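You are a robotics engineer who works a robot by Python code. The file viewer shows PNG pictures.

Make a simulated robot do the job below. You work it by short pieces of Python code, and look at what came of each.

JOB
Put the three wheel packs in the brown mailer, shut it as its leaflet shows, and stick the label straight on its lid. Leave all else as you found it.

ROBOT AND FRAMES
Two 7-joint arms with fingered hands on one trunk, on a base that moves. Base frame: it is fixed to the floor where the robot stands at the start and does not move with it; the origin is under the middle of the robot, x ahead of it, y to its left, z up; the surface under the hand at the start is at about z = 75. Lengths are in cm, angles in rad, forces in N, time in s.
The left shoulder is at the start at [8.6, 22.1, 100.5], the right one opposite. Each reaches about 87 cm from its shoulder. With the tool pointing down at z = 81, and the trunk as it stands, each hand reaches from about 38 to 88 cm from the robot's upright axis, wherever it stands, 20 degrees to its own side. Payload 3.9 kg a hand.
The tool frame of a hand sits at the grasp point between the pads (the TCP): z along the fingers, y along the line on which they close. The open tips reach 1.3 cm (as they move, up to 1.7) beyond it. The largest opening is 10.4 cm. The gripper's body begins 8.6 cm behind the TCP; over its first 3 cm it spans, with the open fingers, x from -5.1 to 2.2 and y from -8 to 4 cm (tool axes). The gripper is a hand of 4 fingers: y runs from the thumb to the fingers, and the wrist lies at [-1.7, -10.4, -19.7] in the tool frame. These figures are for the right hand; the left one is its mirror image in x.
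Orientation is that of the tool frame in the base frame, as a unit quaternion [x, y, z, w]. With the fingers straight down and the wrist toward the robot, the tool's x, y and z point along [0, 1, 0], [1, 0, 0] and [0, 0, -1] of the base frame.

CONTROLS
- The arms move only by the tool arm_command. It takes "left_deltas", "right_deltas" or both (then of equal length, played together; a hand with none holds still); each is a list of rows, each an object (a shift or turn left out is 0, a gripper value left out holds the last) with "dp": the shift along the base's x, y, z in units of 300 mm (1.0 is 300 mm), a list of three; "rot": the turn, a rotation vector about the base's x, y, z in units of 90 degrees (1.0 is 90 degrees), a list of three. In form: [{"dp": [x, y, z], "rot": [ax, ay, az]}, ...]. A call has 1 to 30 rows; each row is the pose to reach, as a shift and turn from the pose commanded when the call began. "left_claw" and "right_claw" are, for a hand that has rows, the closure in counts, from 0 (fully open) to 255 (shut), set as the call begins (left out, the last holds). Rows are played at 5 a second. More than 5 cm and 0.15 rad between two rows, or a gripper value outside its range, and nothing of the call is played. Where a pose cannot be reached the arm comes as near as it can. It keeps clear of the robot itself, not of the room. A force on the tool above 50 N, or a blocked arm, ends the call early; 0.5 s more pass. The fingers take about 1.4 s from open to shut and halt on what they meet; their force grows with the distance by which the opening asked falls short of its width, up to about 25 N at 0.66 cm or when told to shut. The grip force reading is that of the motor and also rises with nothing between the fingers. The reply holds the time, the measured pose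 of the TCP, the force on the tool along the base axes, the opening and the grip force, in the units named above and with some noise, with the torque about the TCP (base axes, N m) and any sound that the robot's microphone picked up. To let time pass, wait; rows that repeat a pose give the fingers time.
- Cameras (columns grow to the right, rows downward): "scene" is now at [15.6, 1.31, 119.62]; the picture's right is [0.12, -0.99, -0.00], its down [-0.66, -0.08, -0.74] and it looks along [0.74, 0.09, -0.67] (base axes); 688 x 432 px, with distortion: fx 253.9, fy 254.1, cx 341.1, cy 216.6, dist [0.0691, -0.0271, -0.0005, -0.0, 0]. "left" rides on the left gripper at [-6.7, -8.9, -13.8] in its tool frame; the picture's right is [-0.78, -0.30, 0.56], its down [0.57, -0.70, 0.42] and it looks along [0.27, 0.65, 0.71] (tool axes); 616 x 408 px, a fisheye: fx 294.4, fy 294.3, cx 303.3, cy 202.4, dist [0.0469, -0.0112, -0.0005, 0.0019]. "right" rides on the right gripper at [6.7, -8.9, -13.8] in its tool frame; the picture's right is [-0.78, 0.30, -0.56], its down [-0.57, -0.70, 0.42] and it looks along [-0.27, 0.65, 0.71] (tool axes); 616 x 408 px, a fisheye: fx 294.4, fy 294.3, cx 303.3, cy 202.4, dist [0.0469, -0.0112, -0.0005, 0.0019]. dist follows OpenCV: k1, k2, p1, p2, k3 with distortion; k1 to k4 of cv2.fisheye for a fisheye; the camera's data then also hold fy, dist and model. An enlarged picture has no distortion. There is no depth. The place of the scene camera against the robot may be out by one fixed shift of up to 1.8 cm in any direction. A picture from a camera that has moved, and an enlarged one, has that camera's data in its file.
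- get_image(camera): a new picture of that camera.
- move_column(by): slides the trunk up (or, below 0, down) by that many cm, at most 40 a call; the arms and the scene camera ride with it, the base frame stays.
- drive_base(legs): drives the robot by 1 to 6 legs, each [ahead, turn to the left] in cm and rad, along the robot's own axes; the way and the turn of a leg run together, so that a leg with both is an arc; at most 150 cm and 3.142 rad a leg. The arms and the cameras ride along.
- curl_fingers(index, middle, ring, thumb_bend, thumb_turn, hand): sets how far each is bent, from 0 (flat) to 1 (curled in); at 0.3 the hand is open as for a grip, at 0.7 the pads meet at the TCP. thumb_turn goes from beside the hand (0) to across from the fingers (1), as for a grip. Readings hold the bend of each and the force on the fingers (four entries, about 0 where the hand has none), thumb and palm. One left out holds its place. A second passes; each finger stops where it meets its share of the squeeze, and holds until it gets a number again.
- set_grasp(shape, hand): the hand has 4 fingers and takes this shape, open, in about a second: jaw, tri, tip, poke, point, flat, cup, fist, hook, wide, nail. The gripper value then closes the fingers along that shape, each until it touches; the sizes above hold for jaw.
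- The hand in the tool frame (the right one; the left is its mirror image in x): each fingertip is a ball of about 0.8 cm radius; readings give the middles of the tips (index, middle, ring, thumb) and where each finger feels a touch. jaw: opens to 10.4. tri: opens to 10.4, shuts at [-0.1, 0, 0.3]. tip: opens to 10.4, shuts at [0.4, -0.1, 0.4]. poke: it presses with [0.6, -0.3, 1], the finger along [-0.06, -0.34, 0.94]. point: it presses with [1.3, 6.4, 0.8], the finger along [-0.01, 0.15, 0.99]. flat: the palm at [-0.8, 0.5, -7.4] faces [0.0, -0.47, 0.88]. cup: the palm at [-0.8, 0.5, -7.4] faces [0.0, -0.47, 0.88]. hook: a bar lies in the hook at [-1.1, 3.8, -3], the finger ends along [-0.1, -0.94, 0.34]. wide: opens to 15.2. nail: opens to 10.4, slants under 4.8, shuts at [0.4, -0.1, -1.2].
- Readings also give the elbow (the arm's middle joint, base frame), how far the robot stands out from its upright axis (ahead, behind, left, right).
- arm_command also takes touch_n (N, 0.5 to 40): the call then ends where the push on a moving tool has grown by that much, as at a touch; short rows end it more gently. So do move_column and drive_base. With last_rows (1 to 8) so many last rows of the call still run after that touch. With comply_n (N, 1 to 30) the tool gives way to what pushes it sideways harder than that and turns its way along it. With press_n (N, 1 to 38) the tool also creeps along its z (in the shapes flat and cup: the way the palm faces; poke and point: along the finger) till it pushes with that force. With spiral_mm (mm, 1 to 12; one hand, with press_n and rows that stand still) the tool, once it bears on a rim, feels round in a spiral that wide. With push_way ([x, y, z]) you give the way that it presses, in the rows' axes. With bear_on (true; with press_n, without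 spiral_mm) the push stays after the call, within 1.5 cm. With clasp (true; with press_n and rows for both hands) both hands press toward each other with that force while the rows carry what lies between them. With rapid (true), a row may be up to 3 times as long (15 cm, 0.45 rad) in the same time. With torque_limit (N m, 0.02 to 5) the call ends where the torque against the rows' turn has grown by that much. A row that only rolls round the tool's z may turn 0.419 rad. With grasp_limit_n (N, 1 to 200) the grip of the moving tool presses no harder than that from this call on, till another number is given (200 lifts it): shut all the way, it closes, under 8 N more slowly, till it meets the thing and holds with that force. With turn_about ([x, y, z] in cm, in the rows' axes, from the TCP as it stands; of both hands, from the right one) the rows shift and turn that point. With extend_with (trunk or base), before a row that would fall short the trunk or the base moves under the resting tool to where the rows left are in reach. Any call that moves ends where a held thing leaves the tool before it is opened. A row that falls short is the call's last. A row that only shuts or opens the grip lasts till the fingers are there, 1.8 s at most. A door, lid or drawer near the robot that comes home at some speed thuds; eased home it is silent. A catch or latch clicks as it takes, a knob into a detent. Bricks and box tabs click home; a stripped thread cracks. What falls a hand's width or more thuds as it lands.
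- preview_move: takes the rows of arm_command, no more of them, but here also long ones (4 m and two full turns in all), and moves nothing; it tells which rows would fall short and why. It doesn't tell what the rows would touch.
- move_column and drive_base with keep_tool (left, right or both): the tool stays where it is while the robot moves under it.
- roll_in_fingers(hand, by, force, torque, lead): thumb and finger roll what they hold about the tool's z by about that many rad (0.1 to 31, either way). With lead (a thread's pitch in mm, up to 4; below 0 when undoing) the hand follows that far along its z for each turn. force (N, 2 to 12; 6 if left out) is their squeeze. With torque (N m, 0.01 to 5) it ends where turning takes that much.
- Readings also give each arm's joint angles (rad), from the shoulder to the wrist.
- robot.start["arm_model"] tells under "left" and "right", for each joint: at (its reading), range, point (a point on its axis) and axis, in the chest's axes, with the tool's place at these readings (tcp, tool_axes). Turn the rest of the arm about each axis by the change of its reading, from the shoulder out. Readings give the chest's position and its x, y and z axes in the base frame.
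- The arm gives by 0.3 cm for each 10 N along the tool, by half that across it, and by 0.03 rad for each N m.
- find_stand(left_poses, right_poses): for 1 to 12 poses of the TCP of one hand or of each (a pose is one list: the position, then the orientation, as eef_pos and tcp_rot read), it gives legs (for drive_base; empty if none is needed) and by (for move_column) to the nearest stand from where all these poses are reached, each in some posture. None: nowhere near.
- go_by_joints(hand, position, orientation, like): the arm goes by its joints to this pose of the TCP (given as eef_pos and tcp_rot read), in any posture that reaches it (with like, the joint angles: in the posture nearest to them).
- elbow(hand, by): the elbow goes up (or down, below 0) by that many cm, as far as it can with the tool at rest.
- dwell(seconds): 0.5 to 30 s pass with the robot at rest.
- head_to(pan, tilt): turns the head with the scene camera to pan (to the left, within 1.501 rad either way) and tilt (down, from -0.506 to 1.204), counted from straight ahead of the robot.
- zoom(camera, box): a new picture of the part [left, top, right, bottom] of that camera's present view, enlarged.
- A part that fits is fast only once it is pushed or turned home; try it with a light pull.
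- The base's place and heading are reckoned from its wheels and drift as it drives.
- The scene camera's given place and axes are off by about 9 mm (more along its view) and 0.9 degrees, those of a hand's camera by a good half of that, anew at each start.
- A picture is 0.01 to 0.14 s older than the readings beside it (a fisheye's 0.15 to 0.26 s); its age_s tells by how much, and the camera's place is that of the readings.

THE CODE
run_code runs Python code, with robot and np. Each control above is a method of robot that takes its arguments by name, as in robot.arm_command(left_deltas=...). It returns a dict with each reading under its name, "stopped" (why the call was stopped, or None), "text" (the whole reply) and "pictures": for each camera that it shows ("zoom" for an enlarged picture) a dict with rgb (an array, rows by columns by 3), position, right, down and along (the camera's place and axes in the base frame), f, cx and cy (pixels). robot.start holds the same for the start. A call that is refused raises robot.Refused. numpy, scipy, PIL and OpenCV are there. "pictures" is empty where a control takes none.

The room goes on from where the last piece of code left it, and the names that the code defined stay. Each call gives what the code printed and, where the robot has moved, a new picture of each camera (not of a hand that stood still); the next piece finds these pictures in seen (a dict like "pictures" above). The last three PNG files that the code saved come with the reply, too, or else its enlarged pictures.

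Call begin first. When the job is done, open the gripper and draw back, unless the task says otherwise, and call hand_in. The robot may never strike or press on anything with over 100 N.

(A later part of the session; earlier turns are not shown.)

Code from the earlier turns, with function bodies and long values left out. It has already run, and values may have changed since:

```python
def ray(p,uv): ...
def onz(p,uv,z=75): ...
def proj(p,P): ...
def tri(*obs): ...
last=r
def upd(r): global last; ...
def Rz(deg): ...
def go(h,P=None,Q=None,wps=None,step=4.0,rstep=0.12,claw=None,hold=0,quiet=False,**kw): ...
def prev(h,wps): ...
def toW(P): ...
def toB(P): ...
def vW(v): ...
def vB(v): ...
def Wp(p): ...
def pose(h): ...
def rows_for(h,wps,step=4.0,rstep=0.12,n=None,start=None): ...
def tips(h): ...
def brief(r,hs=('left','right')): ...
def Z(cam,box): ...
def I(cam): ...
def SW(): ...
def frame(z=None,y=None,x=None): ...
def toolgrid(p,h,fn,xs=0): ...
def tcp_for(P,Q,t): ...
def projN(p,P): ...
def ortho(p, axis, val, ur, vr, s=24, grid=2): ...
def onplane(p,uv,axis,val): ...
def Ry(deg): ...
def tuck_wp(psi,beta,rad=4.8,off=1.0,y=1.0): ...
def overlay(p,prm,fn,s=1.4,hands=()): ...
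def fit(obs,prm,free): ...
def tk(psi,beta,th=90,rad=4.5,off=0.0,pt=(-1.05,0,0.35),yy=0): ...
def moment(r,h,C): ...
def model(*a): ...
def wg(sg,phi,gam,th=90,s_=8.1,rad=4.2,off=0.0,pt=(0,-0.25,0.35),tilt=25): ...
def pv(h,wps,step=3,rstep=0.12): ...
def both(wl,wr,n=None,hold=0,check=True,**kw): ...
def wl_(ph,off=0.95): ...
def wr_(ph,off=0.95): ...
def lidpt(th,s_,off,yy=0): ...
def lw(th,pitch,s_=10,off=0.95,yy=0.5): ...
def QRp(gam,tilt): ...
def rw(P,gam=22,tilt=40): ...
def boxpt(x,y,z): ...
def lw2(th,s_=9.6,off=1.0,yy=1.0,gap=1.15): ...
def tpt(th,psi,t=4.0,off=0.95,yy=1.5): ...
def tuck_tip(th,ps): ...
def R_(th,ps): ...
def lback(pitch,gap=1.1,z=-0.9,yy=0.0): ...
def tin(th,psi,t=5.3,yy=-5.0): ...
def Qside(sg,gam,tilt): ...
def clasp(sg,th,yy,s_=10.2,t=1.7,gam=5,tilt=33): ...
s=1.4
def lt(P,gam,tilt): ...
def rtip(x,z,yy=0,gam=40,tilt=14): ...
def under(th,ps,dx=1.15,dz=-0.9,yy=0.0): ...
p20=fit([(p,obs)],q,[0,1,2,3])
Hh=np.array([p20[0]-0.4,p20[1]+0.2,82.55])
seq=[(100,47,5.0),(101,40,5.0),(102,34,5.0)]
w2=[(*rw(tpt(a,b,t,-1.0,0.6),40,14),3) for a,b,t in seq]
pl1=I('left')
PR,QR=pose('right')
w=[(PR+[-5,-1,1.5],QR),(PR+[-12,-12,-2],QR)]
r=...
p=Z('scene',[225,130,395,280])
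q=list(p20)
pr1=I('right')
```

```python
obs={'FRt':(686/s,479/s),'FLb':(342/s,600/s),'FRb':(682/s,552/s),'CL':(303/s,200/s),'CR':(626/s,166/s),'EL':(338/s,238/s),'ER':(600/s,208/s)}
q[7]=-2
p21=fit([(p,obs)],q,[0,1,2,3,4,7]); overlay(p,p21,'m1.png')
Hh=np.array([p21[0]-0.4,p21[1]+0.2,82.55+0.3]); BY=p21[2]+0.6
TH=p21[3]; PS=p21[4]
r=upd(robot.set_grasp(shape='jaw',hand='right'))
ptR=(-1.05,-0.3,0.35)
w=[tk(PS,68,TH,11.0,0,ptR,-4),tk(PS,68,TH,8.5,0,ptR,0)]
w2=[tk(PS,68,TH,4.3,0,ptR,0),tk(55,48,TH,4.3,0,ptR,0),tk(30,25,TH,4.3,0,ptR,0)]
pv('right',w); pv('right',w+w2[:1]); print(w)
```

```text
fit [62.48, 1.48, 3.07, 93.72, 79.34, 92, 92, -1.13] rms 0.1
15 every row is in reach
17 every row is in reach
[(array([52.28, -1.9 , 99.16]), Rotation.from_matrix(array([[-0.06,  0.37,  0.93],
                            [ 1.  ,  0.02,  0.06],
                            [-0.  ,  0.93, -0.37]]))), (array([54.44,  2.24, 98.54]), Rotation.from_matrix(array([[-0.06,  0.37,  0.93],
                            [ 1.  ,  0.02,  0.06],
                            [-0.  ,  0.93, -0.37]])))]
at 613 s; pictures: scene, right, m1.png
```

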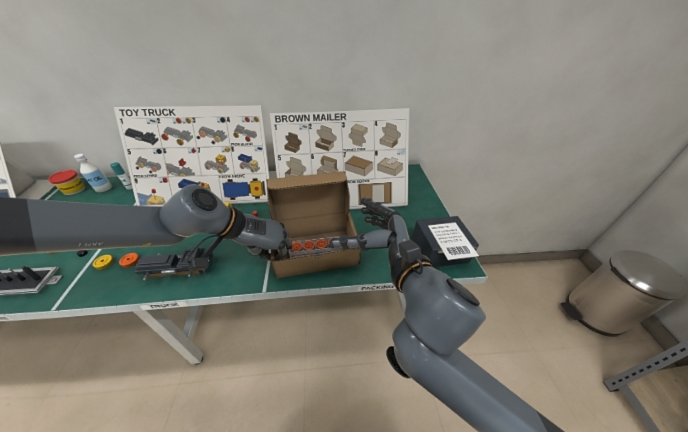

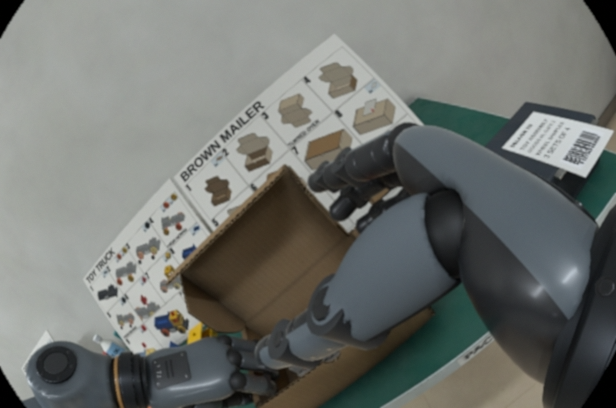

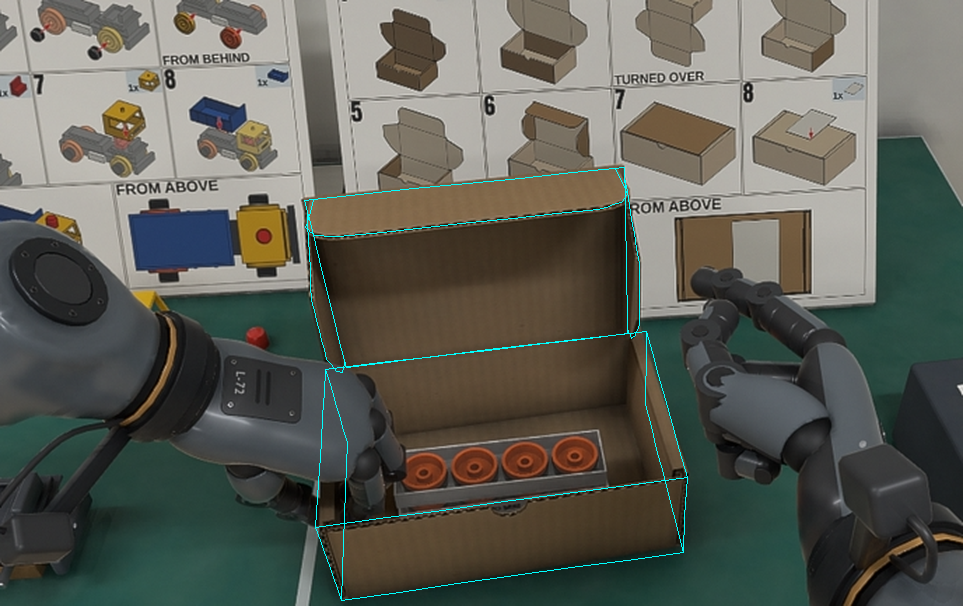

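```python
r=go('right',wps=w,step=3,claw=160,hold=1,grasp_limit_n=20)
pr1=I('right'); overlay(pr1,p21,'m2.png',hands=['right'])
pl1=I('left'); overlay(pl1,p21,'m3.png',hands=['right'])
print(np.round(tips('right')-Hh,1), tuck_tip(TH,PS))
```

```text
right posW [54.43  2.29 98.49] F [ 0.37 -0.2  -0.6 ] w 3.83 gf 0.1 ff [0.0, 0.0, 0.1, 0.1, 0.0, 0.0]
  >> None ["right joints allow a turn about the tool's z of: [1.222, -2.793]"]
[[-6.3  1.6 18. ]
 [-6.2 -0.4 18.1]
 [-6.5 -2.5 18.3]
 [-8.4  0.5 13. ]] [-5.54 14.81]
at 617 s; pictures: scene, right, m2.png, m3.png
```

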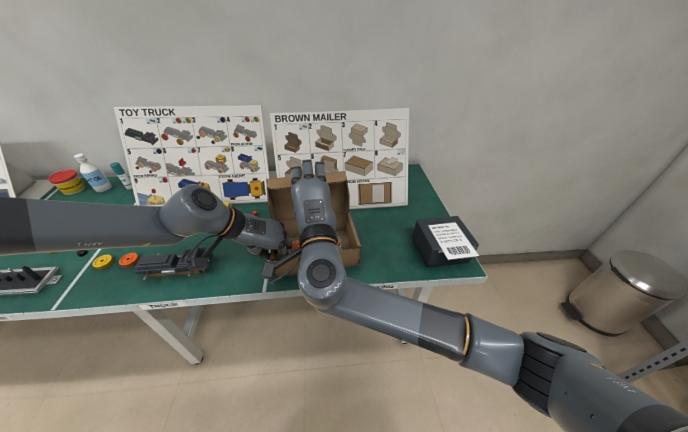

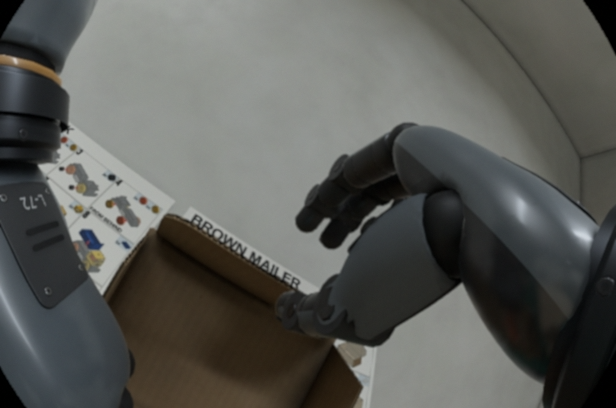

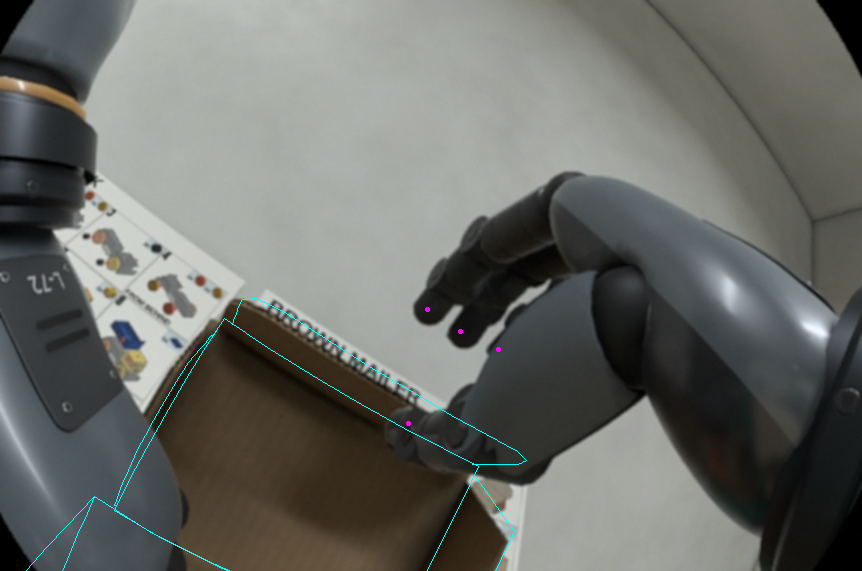

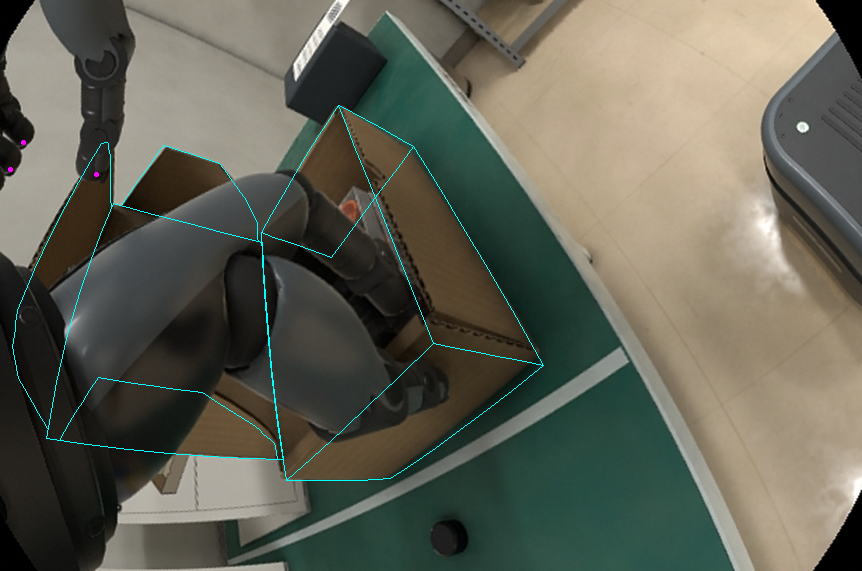

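```python
Hh[2]=82.55+0.1
r=go('right',wps=[(*tk(PS,68,TH,4.3,0,ptR,0),4)],hold=1)
r=go('right',wps=[(*tk(PS,68,TH,4.3,0,ptR,0),1)],claw=255,hold=10,grasp_limit_n=14)
w2=[(*tk(ps,68+(ps-PS)*0.88,TH,4.3,0,ptR,0),2) for ps in (70,60,50,42,35,29)]
if pv('right',w2): r=go('right',wps=w2,hold=3)
brief(r,('left',))
p=Z('scene',[225,130,395,280]); q=list(p21); q[4]=30; overlay(p,q,'m1.png',hands=['left','right'])
pr1=I('right'); overlay(pr1,q,'m2.png',hands=['right'])
```

```text
right posW [58.57  2.3  97.19] F [-0.44  0.07  0.3 ] w 3.83 gf 0.0 ff [0.0, 0.0, 0.1, 0.0, 0.0, 0.1]
  >> None ["right joints allow a turn about the tool's z of: [1.222, -2.443]"]
right posW [58.66  2.57 97.37] F [-0.77 -0.55  0.  ] w 0.06 gf 14.2 ff [7.5, 1.3, 3.1, 0.1, 12.6, 0.0]
  >> None ["right joints allow a turn about the tool's z of: [1.222, -2.443]"]
12 every row is in reach
right posW [ 61.08   2.5  100.4 ] F [ 0.79 -0.18 -1.5 ] w 0.01 gf 13.9 ff [7.9, 1.9, 2.3, 0.0, 12.9, 0.0]
  >> None ["right joints allow a turn about the tool's z of: [1.396, -2.618]"]
left posW [50.58 11.28 81.15] F [ 0.26 -0.86  1.5 ] w 0.33 gf 18.2 ff [11.3, 2.2, 2.8, 0.0, 16.6, 0.0]
  >> None ["right joints allow a turn about the tool's z of: [1.396, -2.618]"]
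at 623 s; pictures: scene, right, m1.png, m2.png
```

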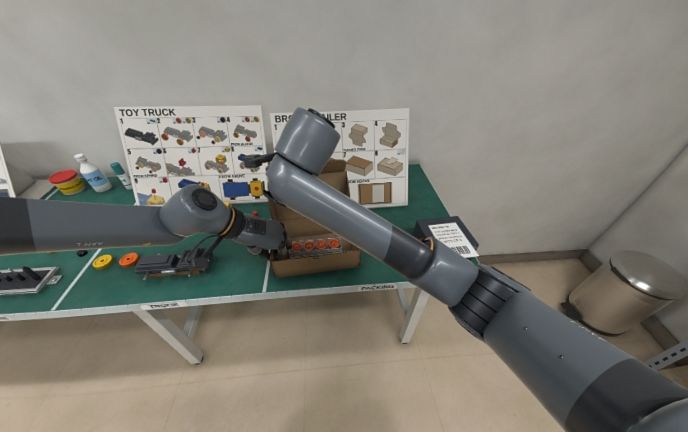

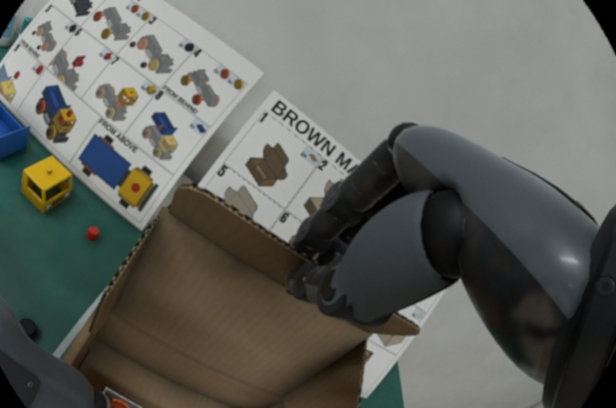

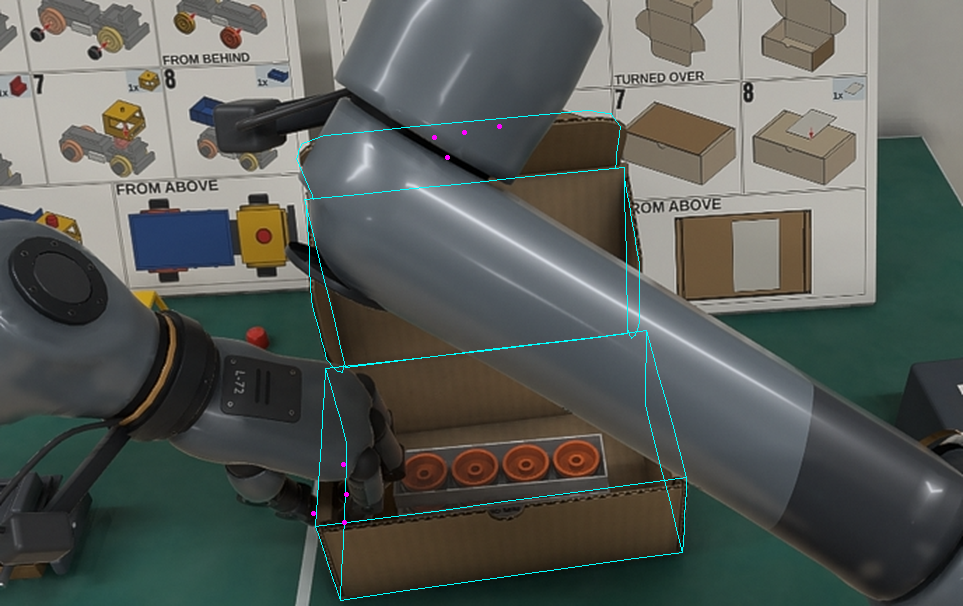

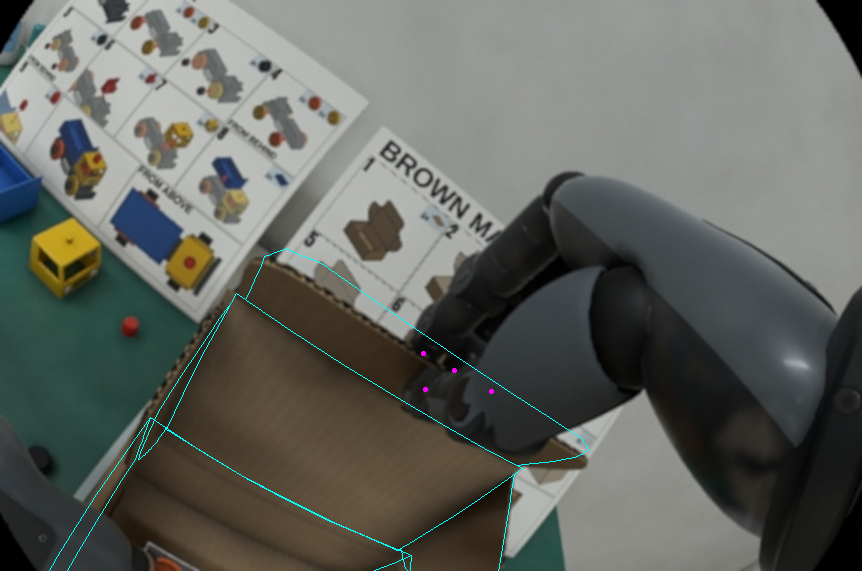

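```python
r=go('right',wps=[(*tk(45,38,TH,4.3,0,ptR,0),3)],hold=1,quiet=True)
r=go('right',wps=[(*tk(45,38,TH,4.3,0,ptR,0),1)],claw=150,hold=5,quiet=True)
w=[tk(50,42,TH,10,0,ptR,0),tk(60,50,TH,14,0,ptR,-14)]
if pv('right',w): r=go('right',wps=w,step=3,hold=1)
p=Z('scene',[225,130,395,280]); q=list(p21); q[4]=55; overlay(p,q,'m1.png',hands=['left','right'])
pr1=I('right'); overlay(pr1,q,'m2.png',hands=['right'])
```

```text
7 every row is in reach
right posW [ 52.1  -11.78 104.25] F [-0.81  0.59 -0.1 ] w 4.23 gf 0.0 ff [0.0, 0.0, 0.1, 0.0, 0.0, 0.0]
  >> None ["right joints allow a turn about the tool's z of: [1.745, -5.411]"]
at 628 s; pictures: scene, right, m1.png, m2.png
```

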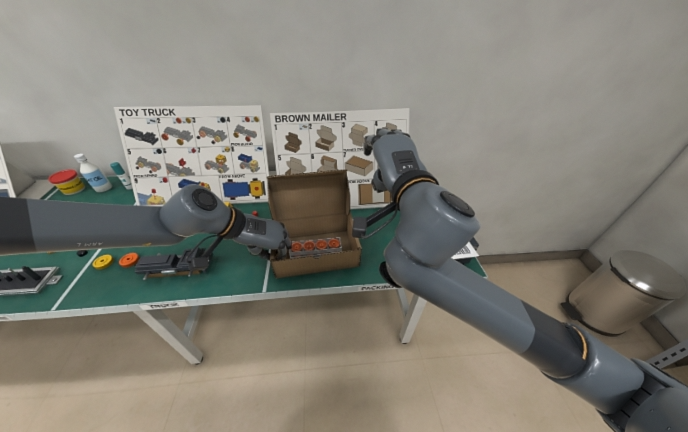

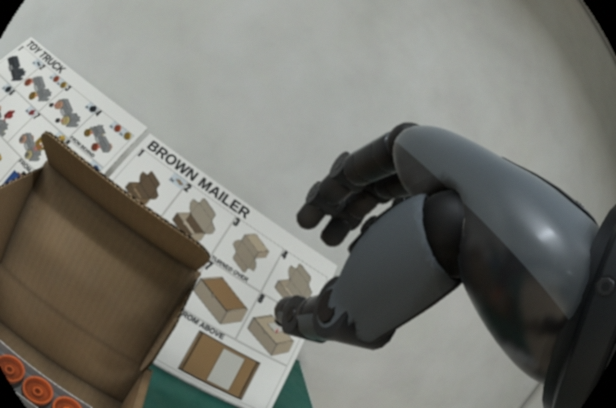

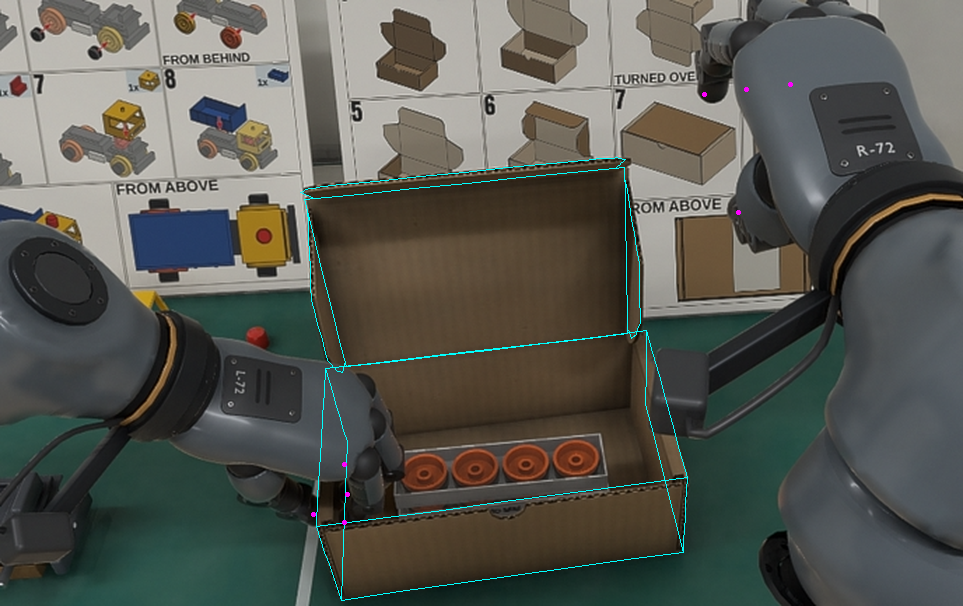

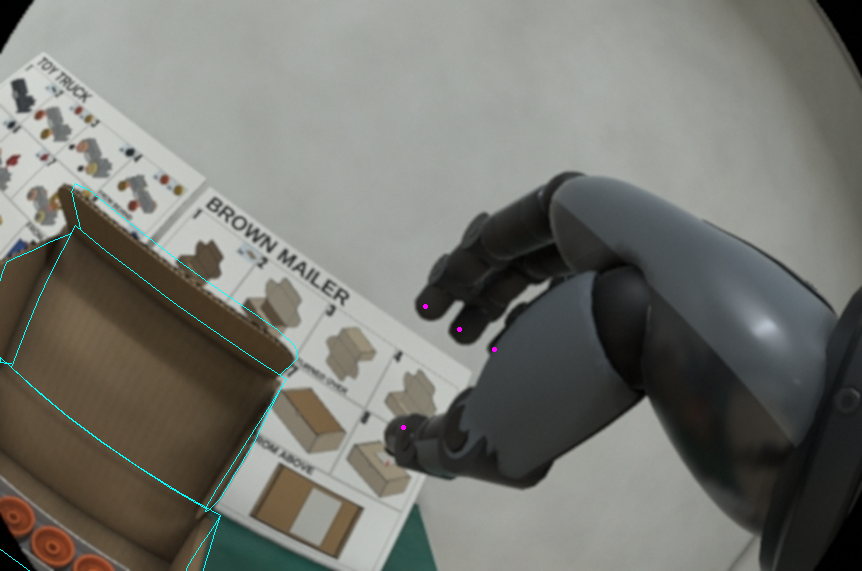

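```python
PL,QL=pose('left')
r=go('left',wps=[(PL+[0,0,-0.1],Rz(-3.4)*QL,4)],hold=1,quiet=True)
PL,QL=pose('left')
r=go('left',wps=[(PL,QL,1)],claw=160,hold=6,quiet=True)
ax=QL.apply([0,0,1])
w=[(PL-ax*5,QL,3),(PL-ax*9+[-4,6,0],QL,3)]
if pv('left',w): r=go('left',wps=w,hold=1)
p=Z('scene',[225,130,395,280]); q=[61.9,0.9,0,93.7,55,92,92,0]; overlay(p,q,'m1.png',hands=['left','right'])
```

```text
6 every row is in reach
left posW [44.12 17.16 89.6 ] F [-0.72 -1.06  0.6 ] w 3.64 gf 0.0 ff [0.0, 0.0, 0.1, 0.1, 0.0, 0.0]
  >> None ["left joints allow a turn about the tool's z of: [5.236, -0.524]"]
at 634 s; pictures: scene, left, m1.png
```

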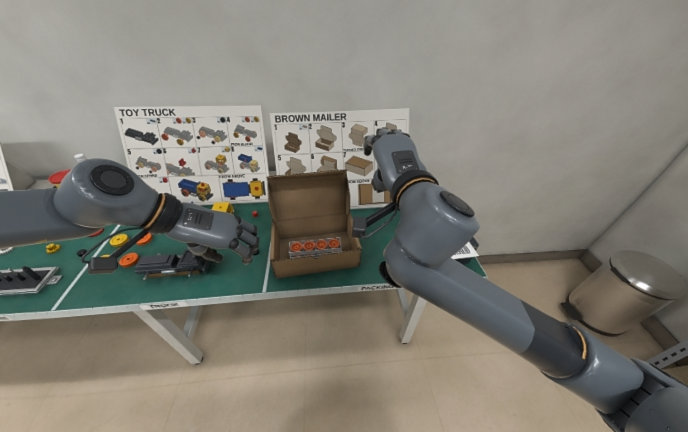

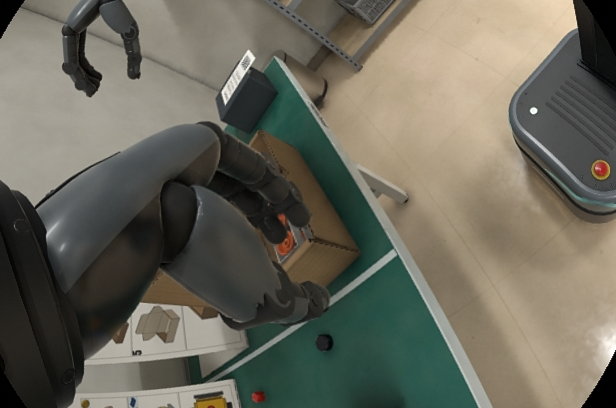

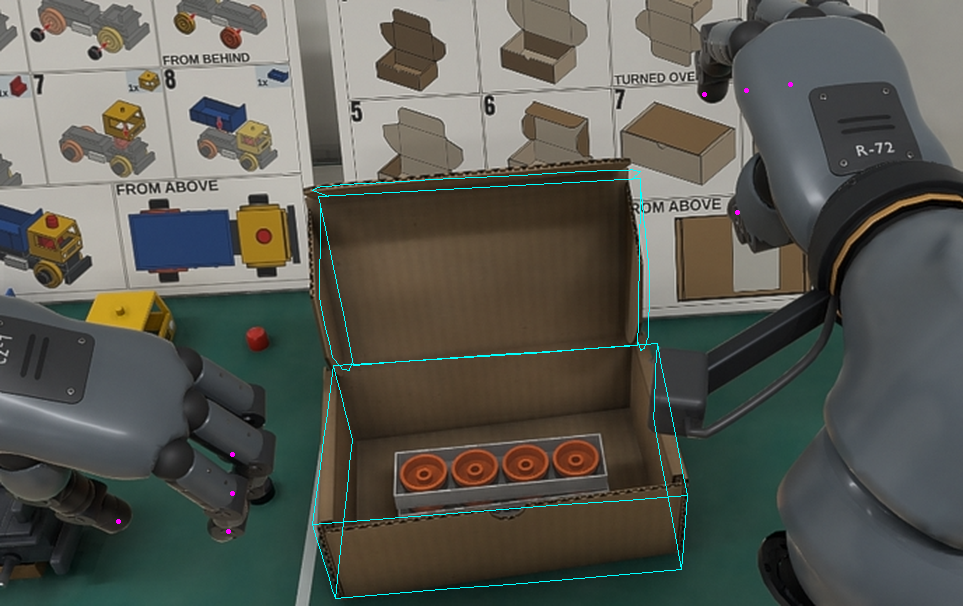

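```python
obs={'FLt':(319/s,526/s),'FRt':(688/s,482/s),'FLb':(342/s,598/s),'FRb':(682/s,553/s),'RLt':(324/s,368/s),'EL':(336/s,183/s),'ER':(603/s,160/s)}
p22=fit([(p,obs)],[62.4,1.3,3,93.7,55,92,92,0],[0,1,2,4]); overlay(p,p22,'m1.png')
Hh=np.array([p22[0]-0.4,p22[1]+0.2,82.55]); BY=p22[2]+0.6; TH=93.5
r=upd(robot.set_grasp(shape='tri',hand='left')); r=upd(robot.set_grasp(shape='tri',hand='right'))
wl=[wg(1,80,55,TH,8.1,11.0)]; wr=[wg(-1,80,55,TH,8.1,11.0)]
print(wl[0][0],wr[0][0])
pv('left',wl); pv('right',wr)
print(np.round(np.array(last['left_fingertips']),1))
```

```text
fit [62.42, 1.42, 3.44, 93.7, 54.51, 92, 92, 0] rms 0.12
[50.76 12.9  91.44] [ 52.46 -11.13  91.44]
23 every row is in reach
12 every row is in reach
[[-1.2  6.   0.3]
 [ 1.1  5.9  0.4]
 [ 3.  -0.7 -5.2]
 [-0.  -6.   0.1]]
at 637 s; pictures: scene, right, left, m1.png
```

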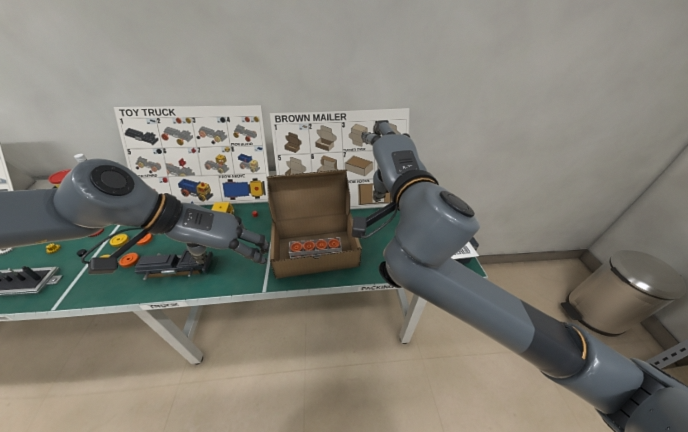

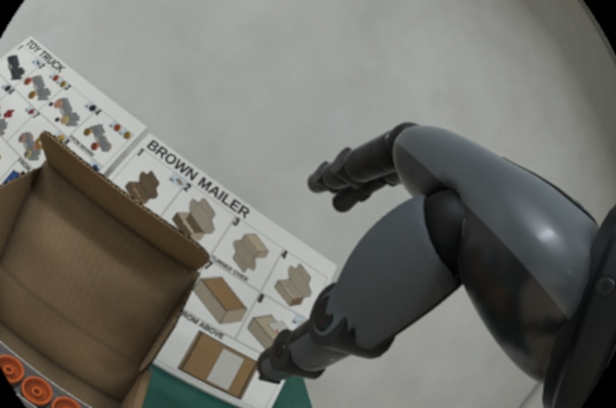

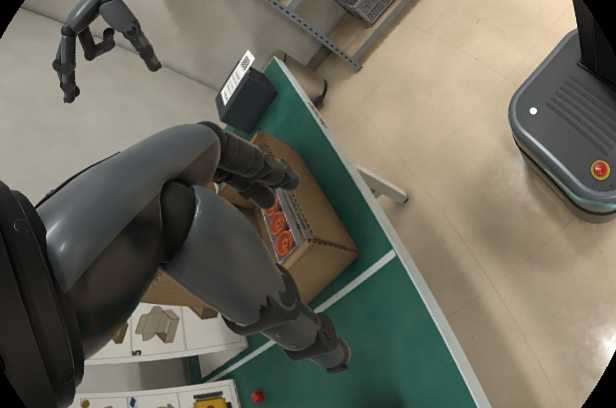

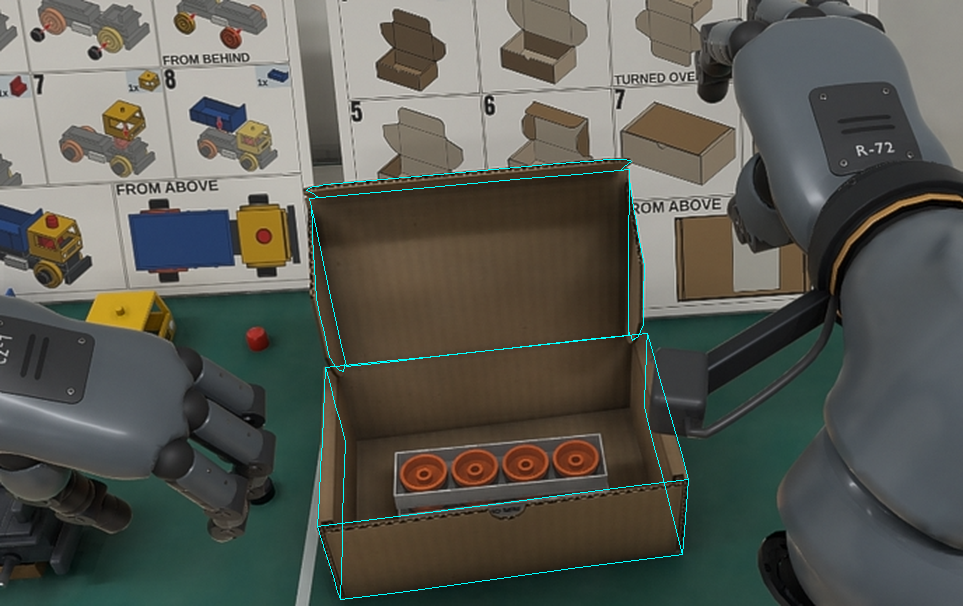

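```python
PLw,QLw=wg(1,88,60,TH,8.1,11.5); PRw,QRw=wg(-1,88,60,TH,8.1,11.5)
w=[(PLw+[-3,3,1],QLw),(PLw,QLw)]
if pv('left',w,rstep=0.13): r=go('left',wps=w,step=3,rstep=0.13,claw=155,hold=1)
w=[(PRw+[-3,-2,2],QRw),(PRw,QRw)]
if pv('right',w,rstep=0.13): r=go('right',wps=w,step=3,rstep=0.13,claw=155,hold=1)
pr1=I('right'); overlay(pr1,p22,'m2.png',hands=['right'])
pl1=I('left'); overlay(pl1,p22,'m3.png',hands=['left'])
p=Z('scene',[225,130,395,280]); overlay(p,p22,'m1.png',hands=['left','right'])
```

```text
24 every row is in reach
left posW [50.08 11.38 91.68] F [-0.23  1.08  0.2 ] w 4.07 gf 0.0 ff [0.0, 0.1, 0.1, 0.0, 0.0, 0.0]
  >> None ["left joints allow a turn about the tool's z of: [3.142, -0.349]"]
13 every row is in reach
right posW [51.61 -9.65 91.58] F [ 0.28 -0.23 -0.1 ] w 4.04 gf 0.1 ff [0.0, 0.0, 0.1, 0.0, 0.0, 0.0]
  >> None ["right joints allow a turn about the tool's z of: [0.698, -4.189]"]
at 648 s; pictures: scene, right, left, m2.png, m3.png, m1.png
```

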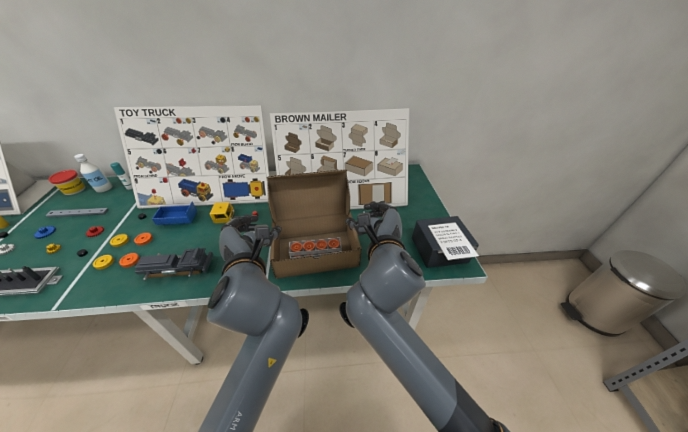

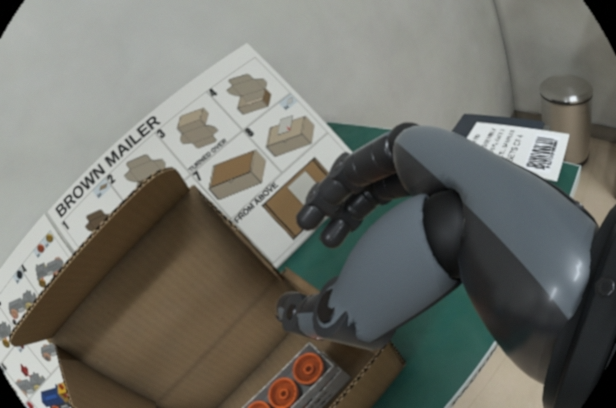

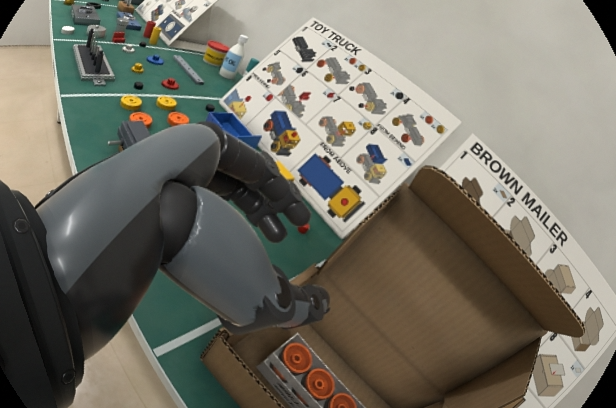

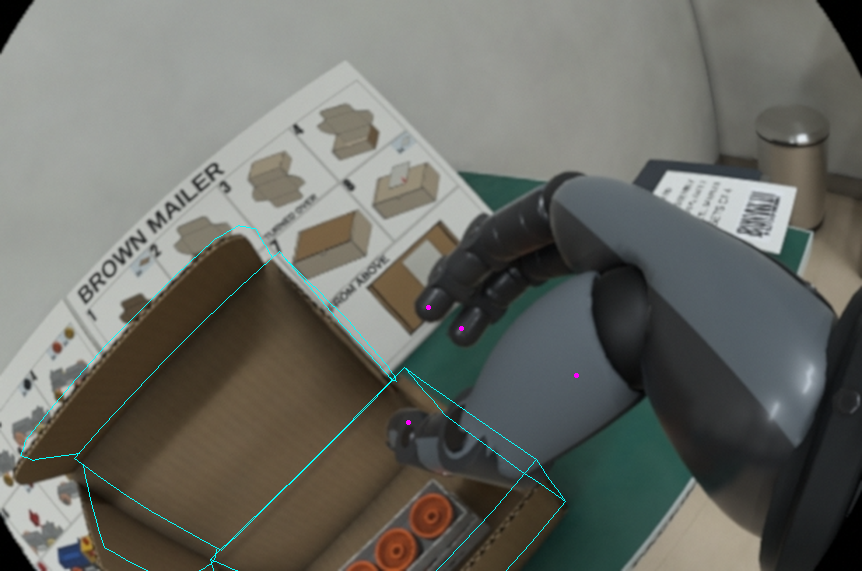

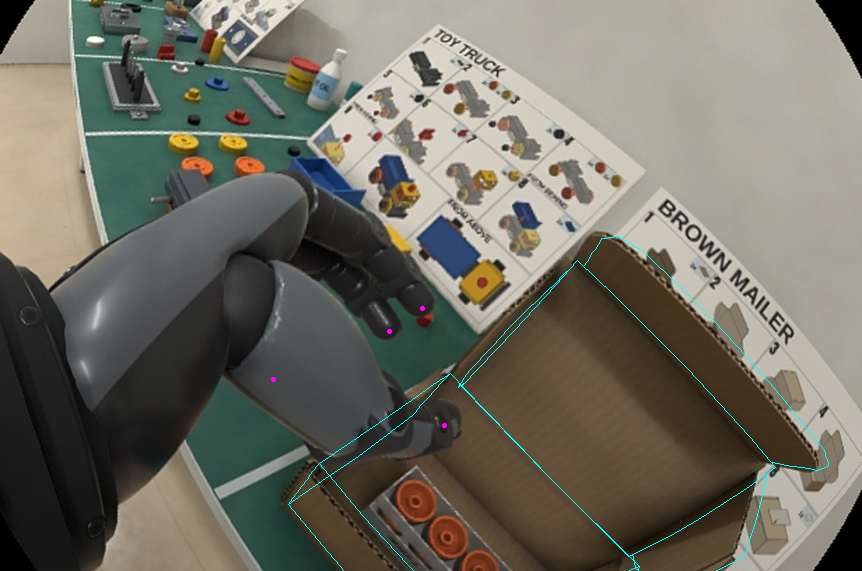

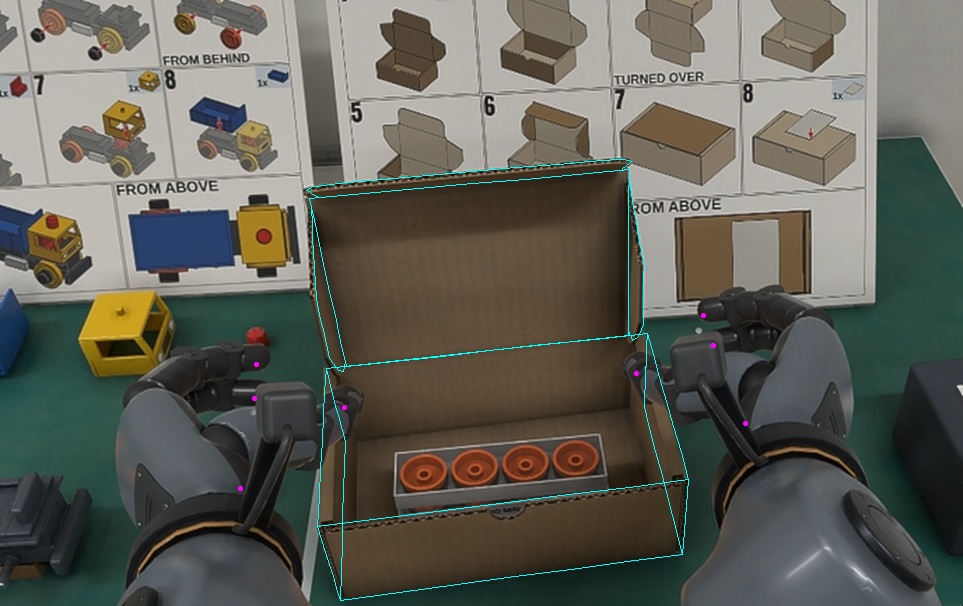

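```python
r=both([(*wg(1,91,63,TH,8.1,4.3),5)],[(*wg(-1,91,63,TH,8.1,4.3),5)],hold=1)
r=both([(*wg(1,91,63,TH,8.1,4.3),1)],[(*wg(-1,91,63,TH,8.1,4.3),1)],hold=10,left_claw=255,right_claw=255,grasp_limit_n=10)
pr1=I('right'); overlay(pr1,p22,'m2.png',hands=['right'])
pl1=I('left'); overlay(pl1,p22,'m3.png',hands=['left'])
p=Z('scene',[225,130,395,280]); overlay(p,p22,'m1.png',hands=['left','right'])
```

```text
left posW [57.37 11.58 91.15] F [-0.39 -0.43  0.4 ] w 4.07 gf 0.0 ff [0.1, 0.0, 0.0, 0.0, 0.1, 0.0]
right posW [58.81 -8.76 91.01] F [-0.38 -0.12  0.6 ] w 4.04 gf 0.1 ff [0.1, 0.0, 0.0, 0.0, 0.0, 0.0]
  >> None ["left joints allow a turn about the tool's z of: [4.014, -0.698]", "right joints allow a turn about the tool's z of: [0.698, -4.189]"]
left posW [57.53 11.23 90.91] F [-0.01  2.09 -0.2 ] w 0.33 gf 9.9 ff [4.2, 5.2, 0.0, 0.0, 6.9, 0.0]
right posW [58.92 -8.74 90.93] F [-0.69 -2.2   0.6 ] w 0.27 gf 10.1 ff [5.1, 5.8, 0.0, 0.1, 8.4, 0.0]
  >> None ["left joints allow a turn about the tool's z of: [4.014, -0.698]", "right joints allow a turn about the tool's z of: [0.698, -4.189]"]
at 653 s; pictures: scene, right, left, m2.png, m3.png, m1.png
```

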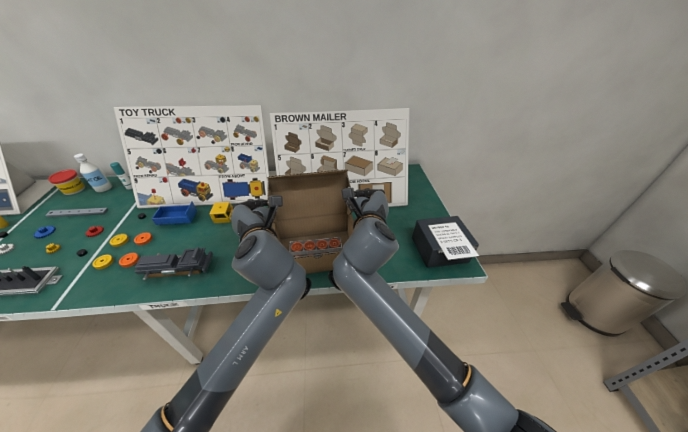

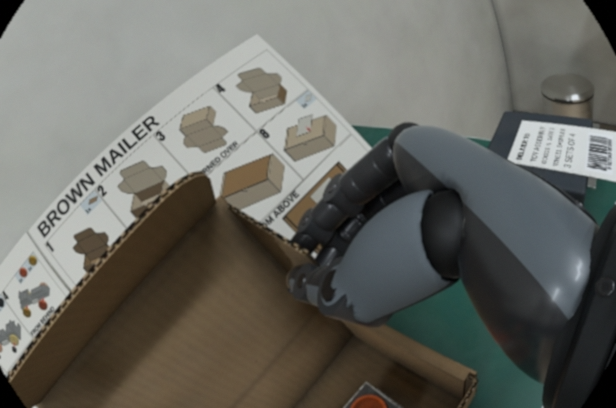

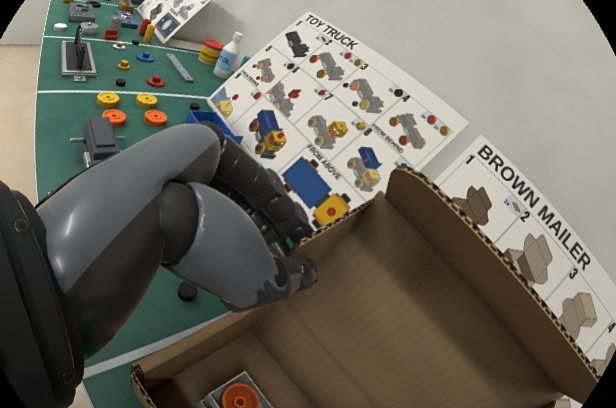

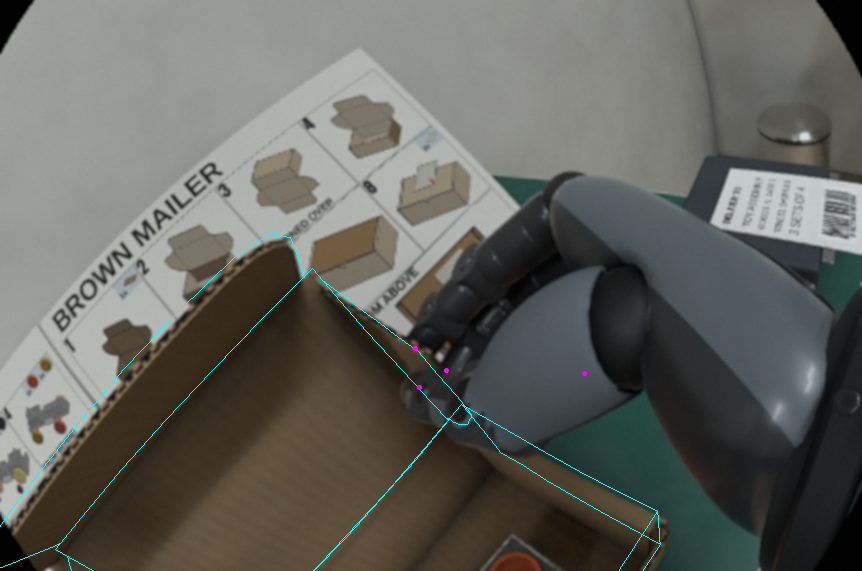

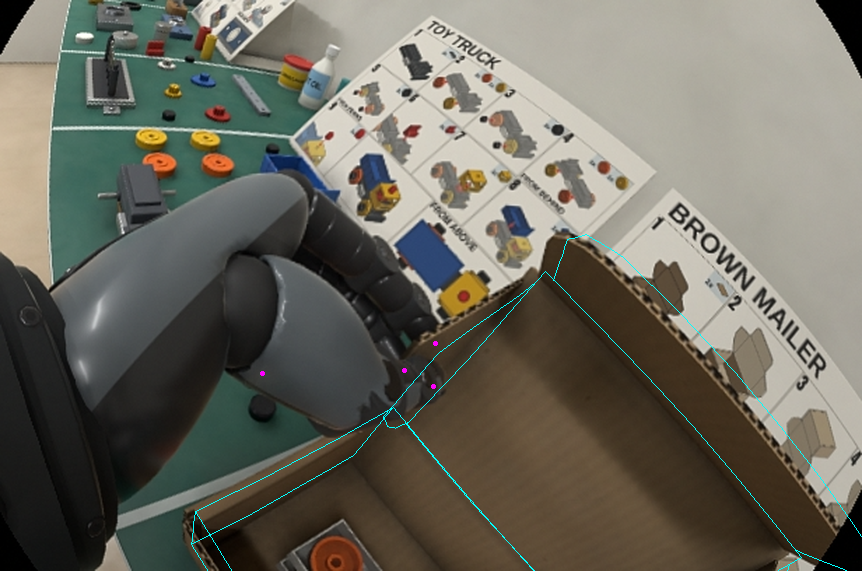

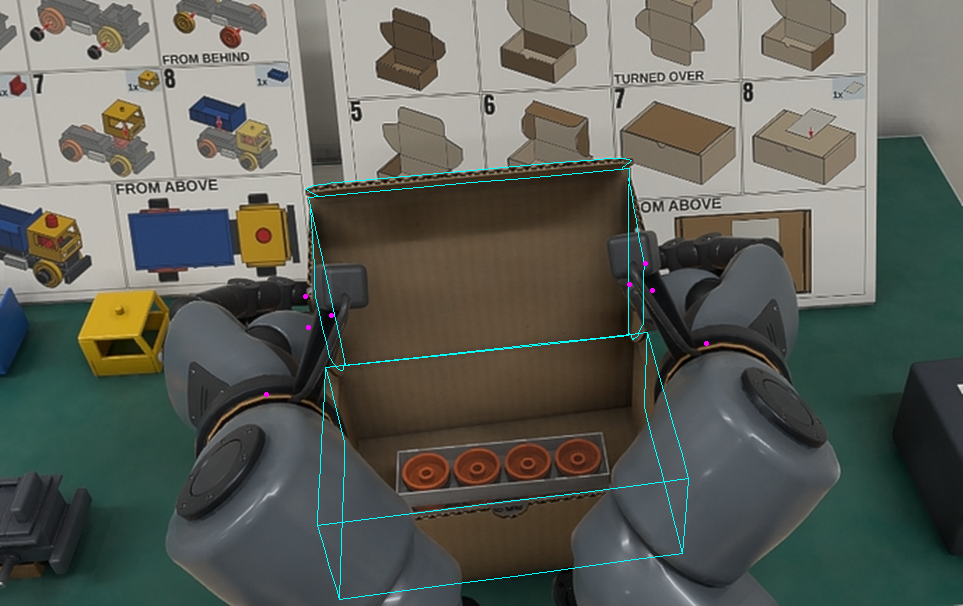

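```python
seq=[(82,58),(72,52),(62,45),(52,38),(42,30),(33,22)]
r=both([(*wg(1,a,b,TH,8.1,4.3),2) for a,b in seq],[(*wg(-1,a,b,TH,8.1,4.3),2) for a,b in seq],hold=3)
q=list(p22); q[5]=q[6]=33
p=Z('scene',[225,130,395,280]); overlay(p,q,'m1.png',hands=['left','right'])
```

```text
left posW [59.3  15.25 90.93] F [-0.32 -1.35  0.2 ] w 0.29 gf 9.9 ff [2.8, 3.4, 0.1, 0.0, 6.6, 0.0]
right posW [ 61.11 -12.08  91.03] F [ 0.24  0.91 -0.7 ] w 0.24 gf 9.7 ff [4.2, 3.1, 0.0, 0.1, 7.5, 0.0]
  >> None ["left joints allow a turn about the tool's z of: [6.283, -2.094]", "right joints allow a turn about the tool's z of: [2.443, -2.094]"]
at 656 s; pictures: scene, right, left, m1.png
```

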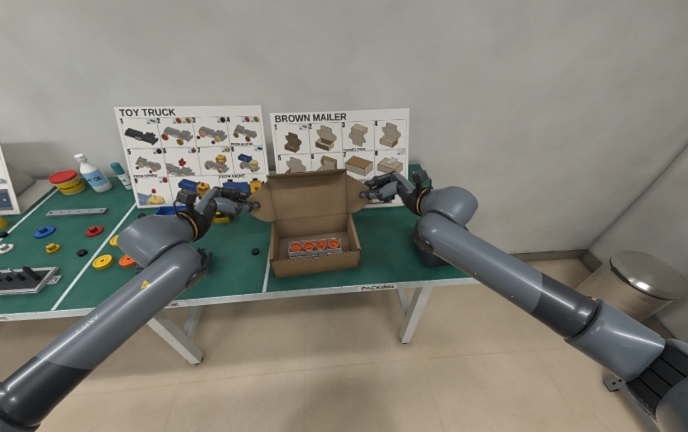

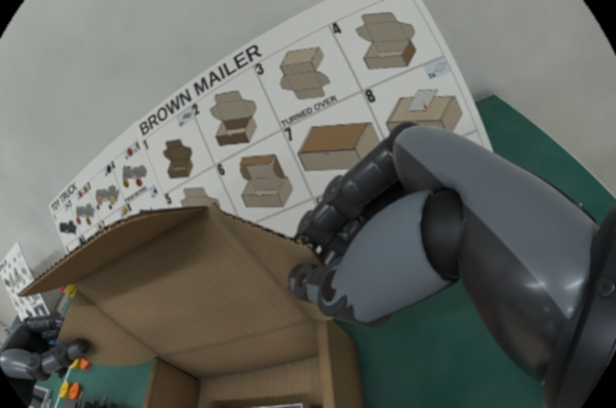

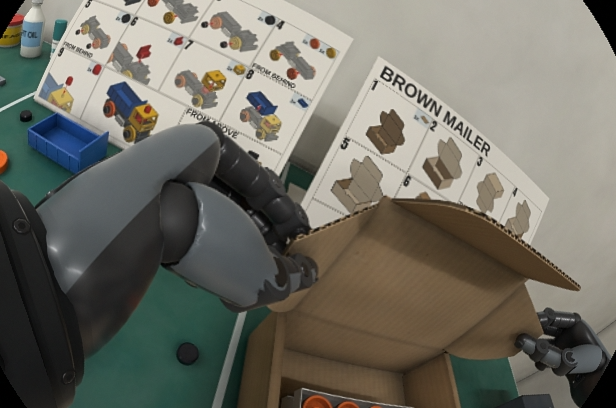

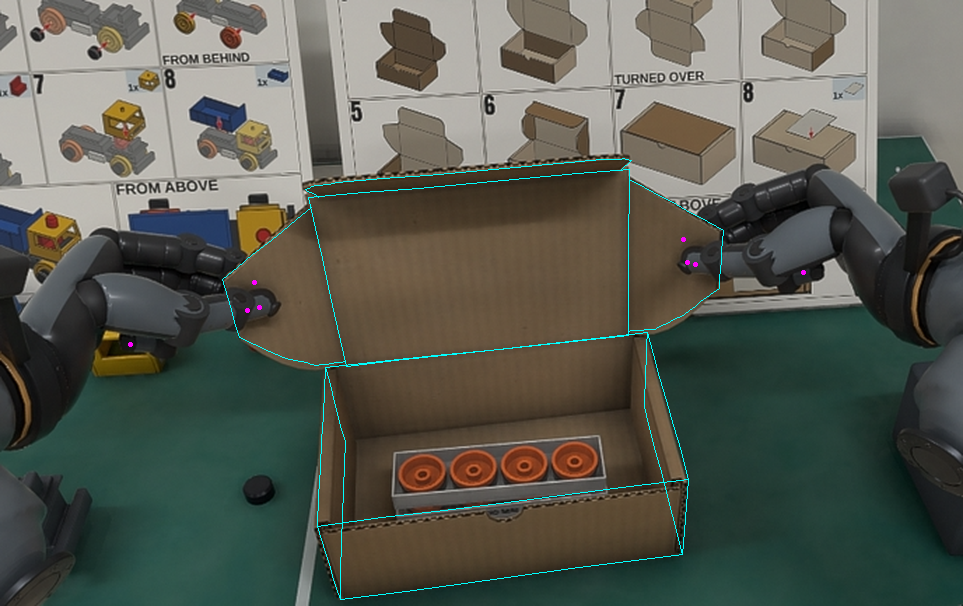

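```python
H0=Hh.copy(); B0=BY; H1=np.array([62.0,1.0,82.55]); B1=0.0
wl=[];wr=[]
for k in range(1,5):
    Hh=H0+(H1-H0)*k/4; BY=B0+(B1-B0)*k/4
    a=33+15*k/4; b=22+13*k/4
    wl.append((*wg(1,a,b,TH,8.1,4.3),2)); wr.append((*wg(-1,a,b,TH,8.1,4.3),2))
r=both(wl,wr,hold=1)
r=both([(*wg(1,48,35,TH,8.1,4.3),1)],[(*wg(-1,48,35,TH,8.1,4.3),1)],hold=6,left_claw=150,right_claw=150)
r=both([(*wg(1,50,35,TH,8.1,8),3),(*wg(1,45,25,TH,9.5,13),3)],[(*wg(-1,50,35,TH,8.1,8),3),(*wg(-1,45,25,TH,9.5,13),3)],hold=1)
q=[62.4,0.8,-0.6,93.7,55,52,52,0]
p=Z('scene',[225,130,395,280]); overlay(p,q,'m1.png',hands=['left','right'])
```

```text
left posW [59.29 13.95 90.95] F [-0.71  0.62 -0.6 ] w 0.28 gf 10.2 ff [2.7, 4.3, 0.1, 0.1, 6.8, 0.0]
right posW [ 59.29 -12.13  90.83] F [-1.04  0.31  0.6 ] w 0.21 gf 9.9 ff [3.8, 4.1, 0.0, 0.1, 7.5, 0.0]
  >> None ["left joints allow a turn about the tool's z of: [6.283, -2.094]", "right joints allow a turn about the tool's z of: [2.094, -6.283]"]
left posW [59.27 14.06 91.06] F [ 0.29  0.09 -0.1 ] w 4.38 gf 0.0 ff [0.0, 0.0, 0.1, 0.0, 0.0, 0.1]
right posW [ 59.38 -12.03  91.03] F [ 0.56 -0.46 -0.4 ] w 4.32 gf 0.0 ff [0.0, 0.0, 0.1, 0.1, 0.0, 0.1]
  >> None ["left joints allow a turn about the tool's z of: [6.283, -2.094]", "right joints allow a turn about the tool's z of: [2.094, -6.283]"]
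left posW [53.65 20.46 92.74] F [0.76 0.23 0.  ] w 4.42 gf 0.0 ff [0.1, 0.0, 0.0, 0.0, 0.0, 0.0]
right posW [ 53.64 -18.27  92.83] F [ 0.06 -0.19  0.3 ] w 4.33 gf 0.0 ff [0.0, 0.0, 0.0, 0.0, 0.0, 0.0]
  >> None ["left joints allow a turn about the tool's z of: [6.283, -2.094]", "right joints allow a turn about the tool's z of: [1.92, -6.283]"]
at 661 s; pictures: scene, right, left, m1.png
```

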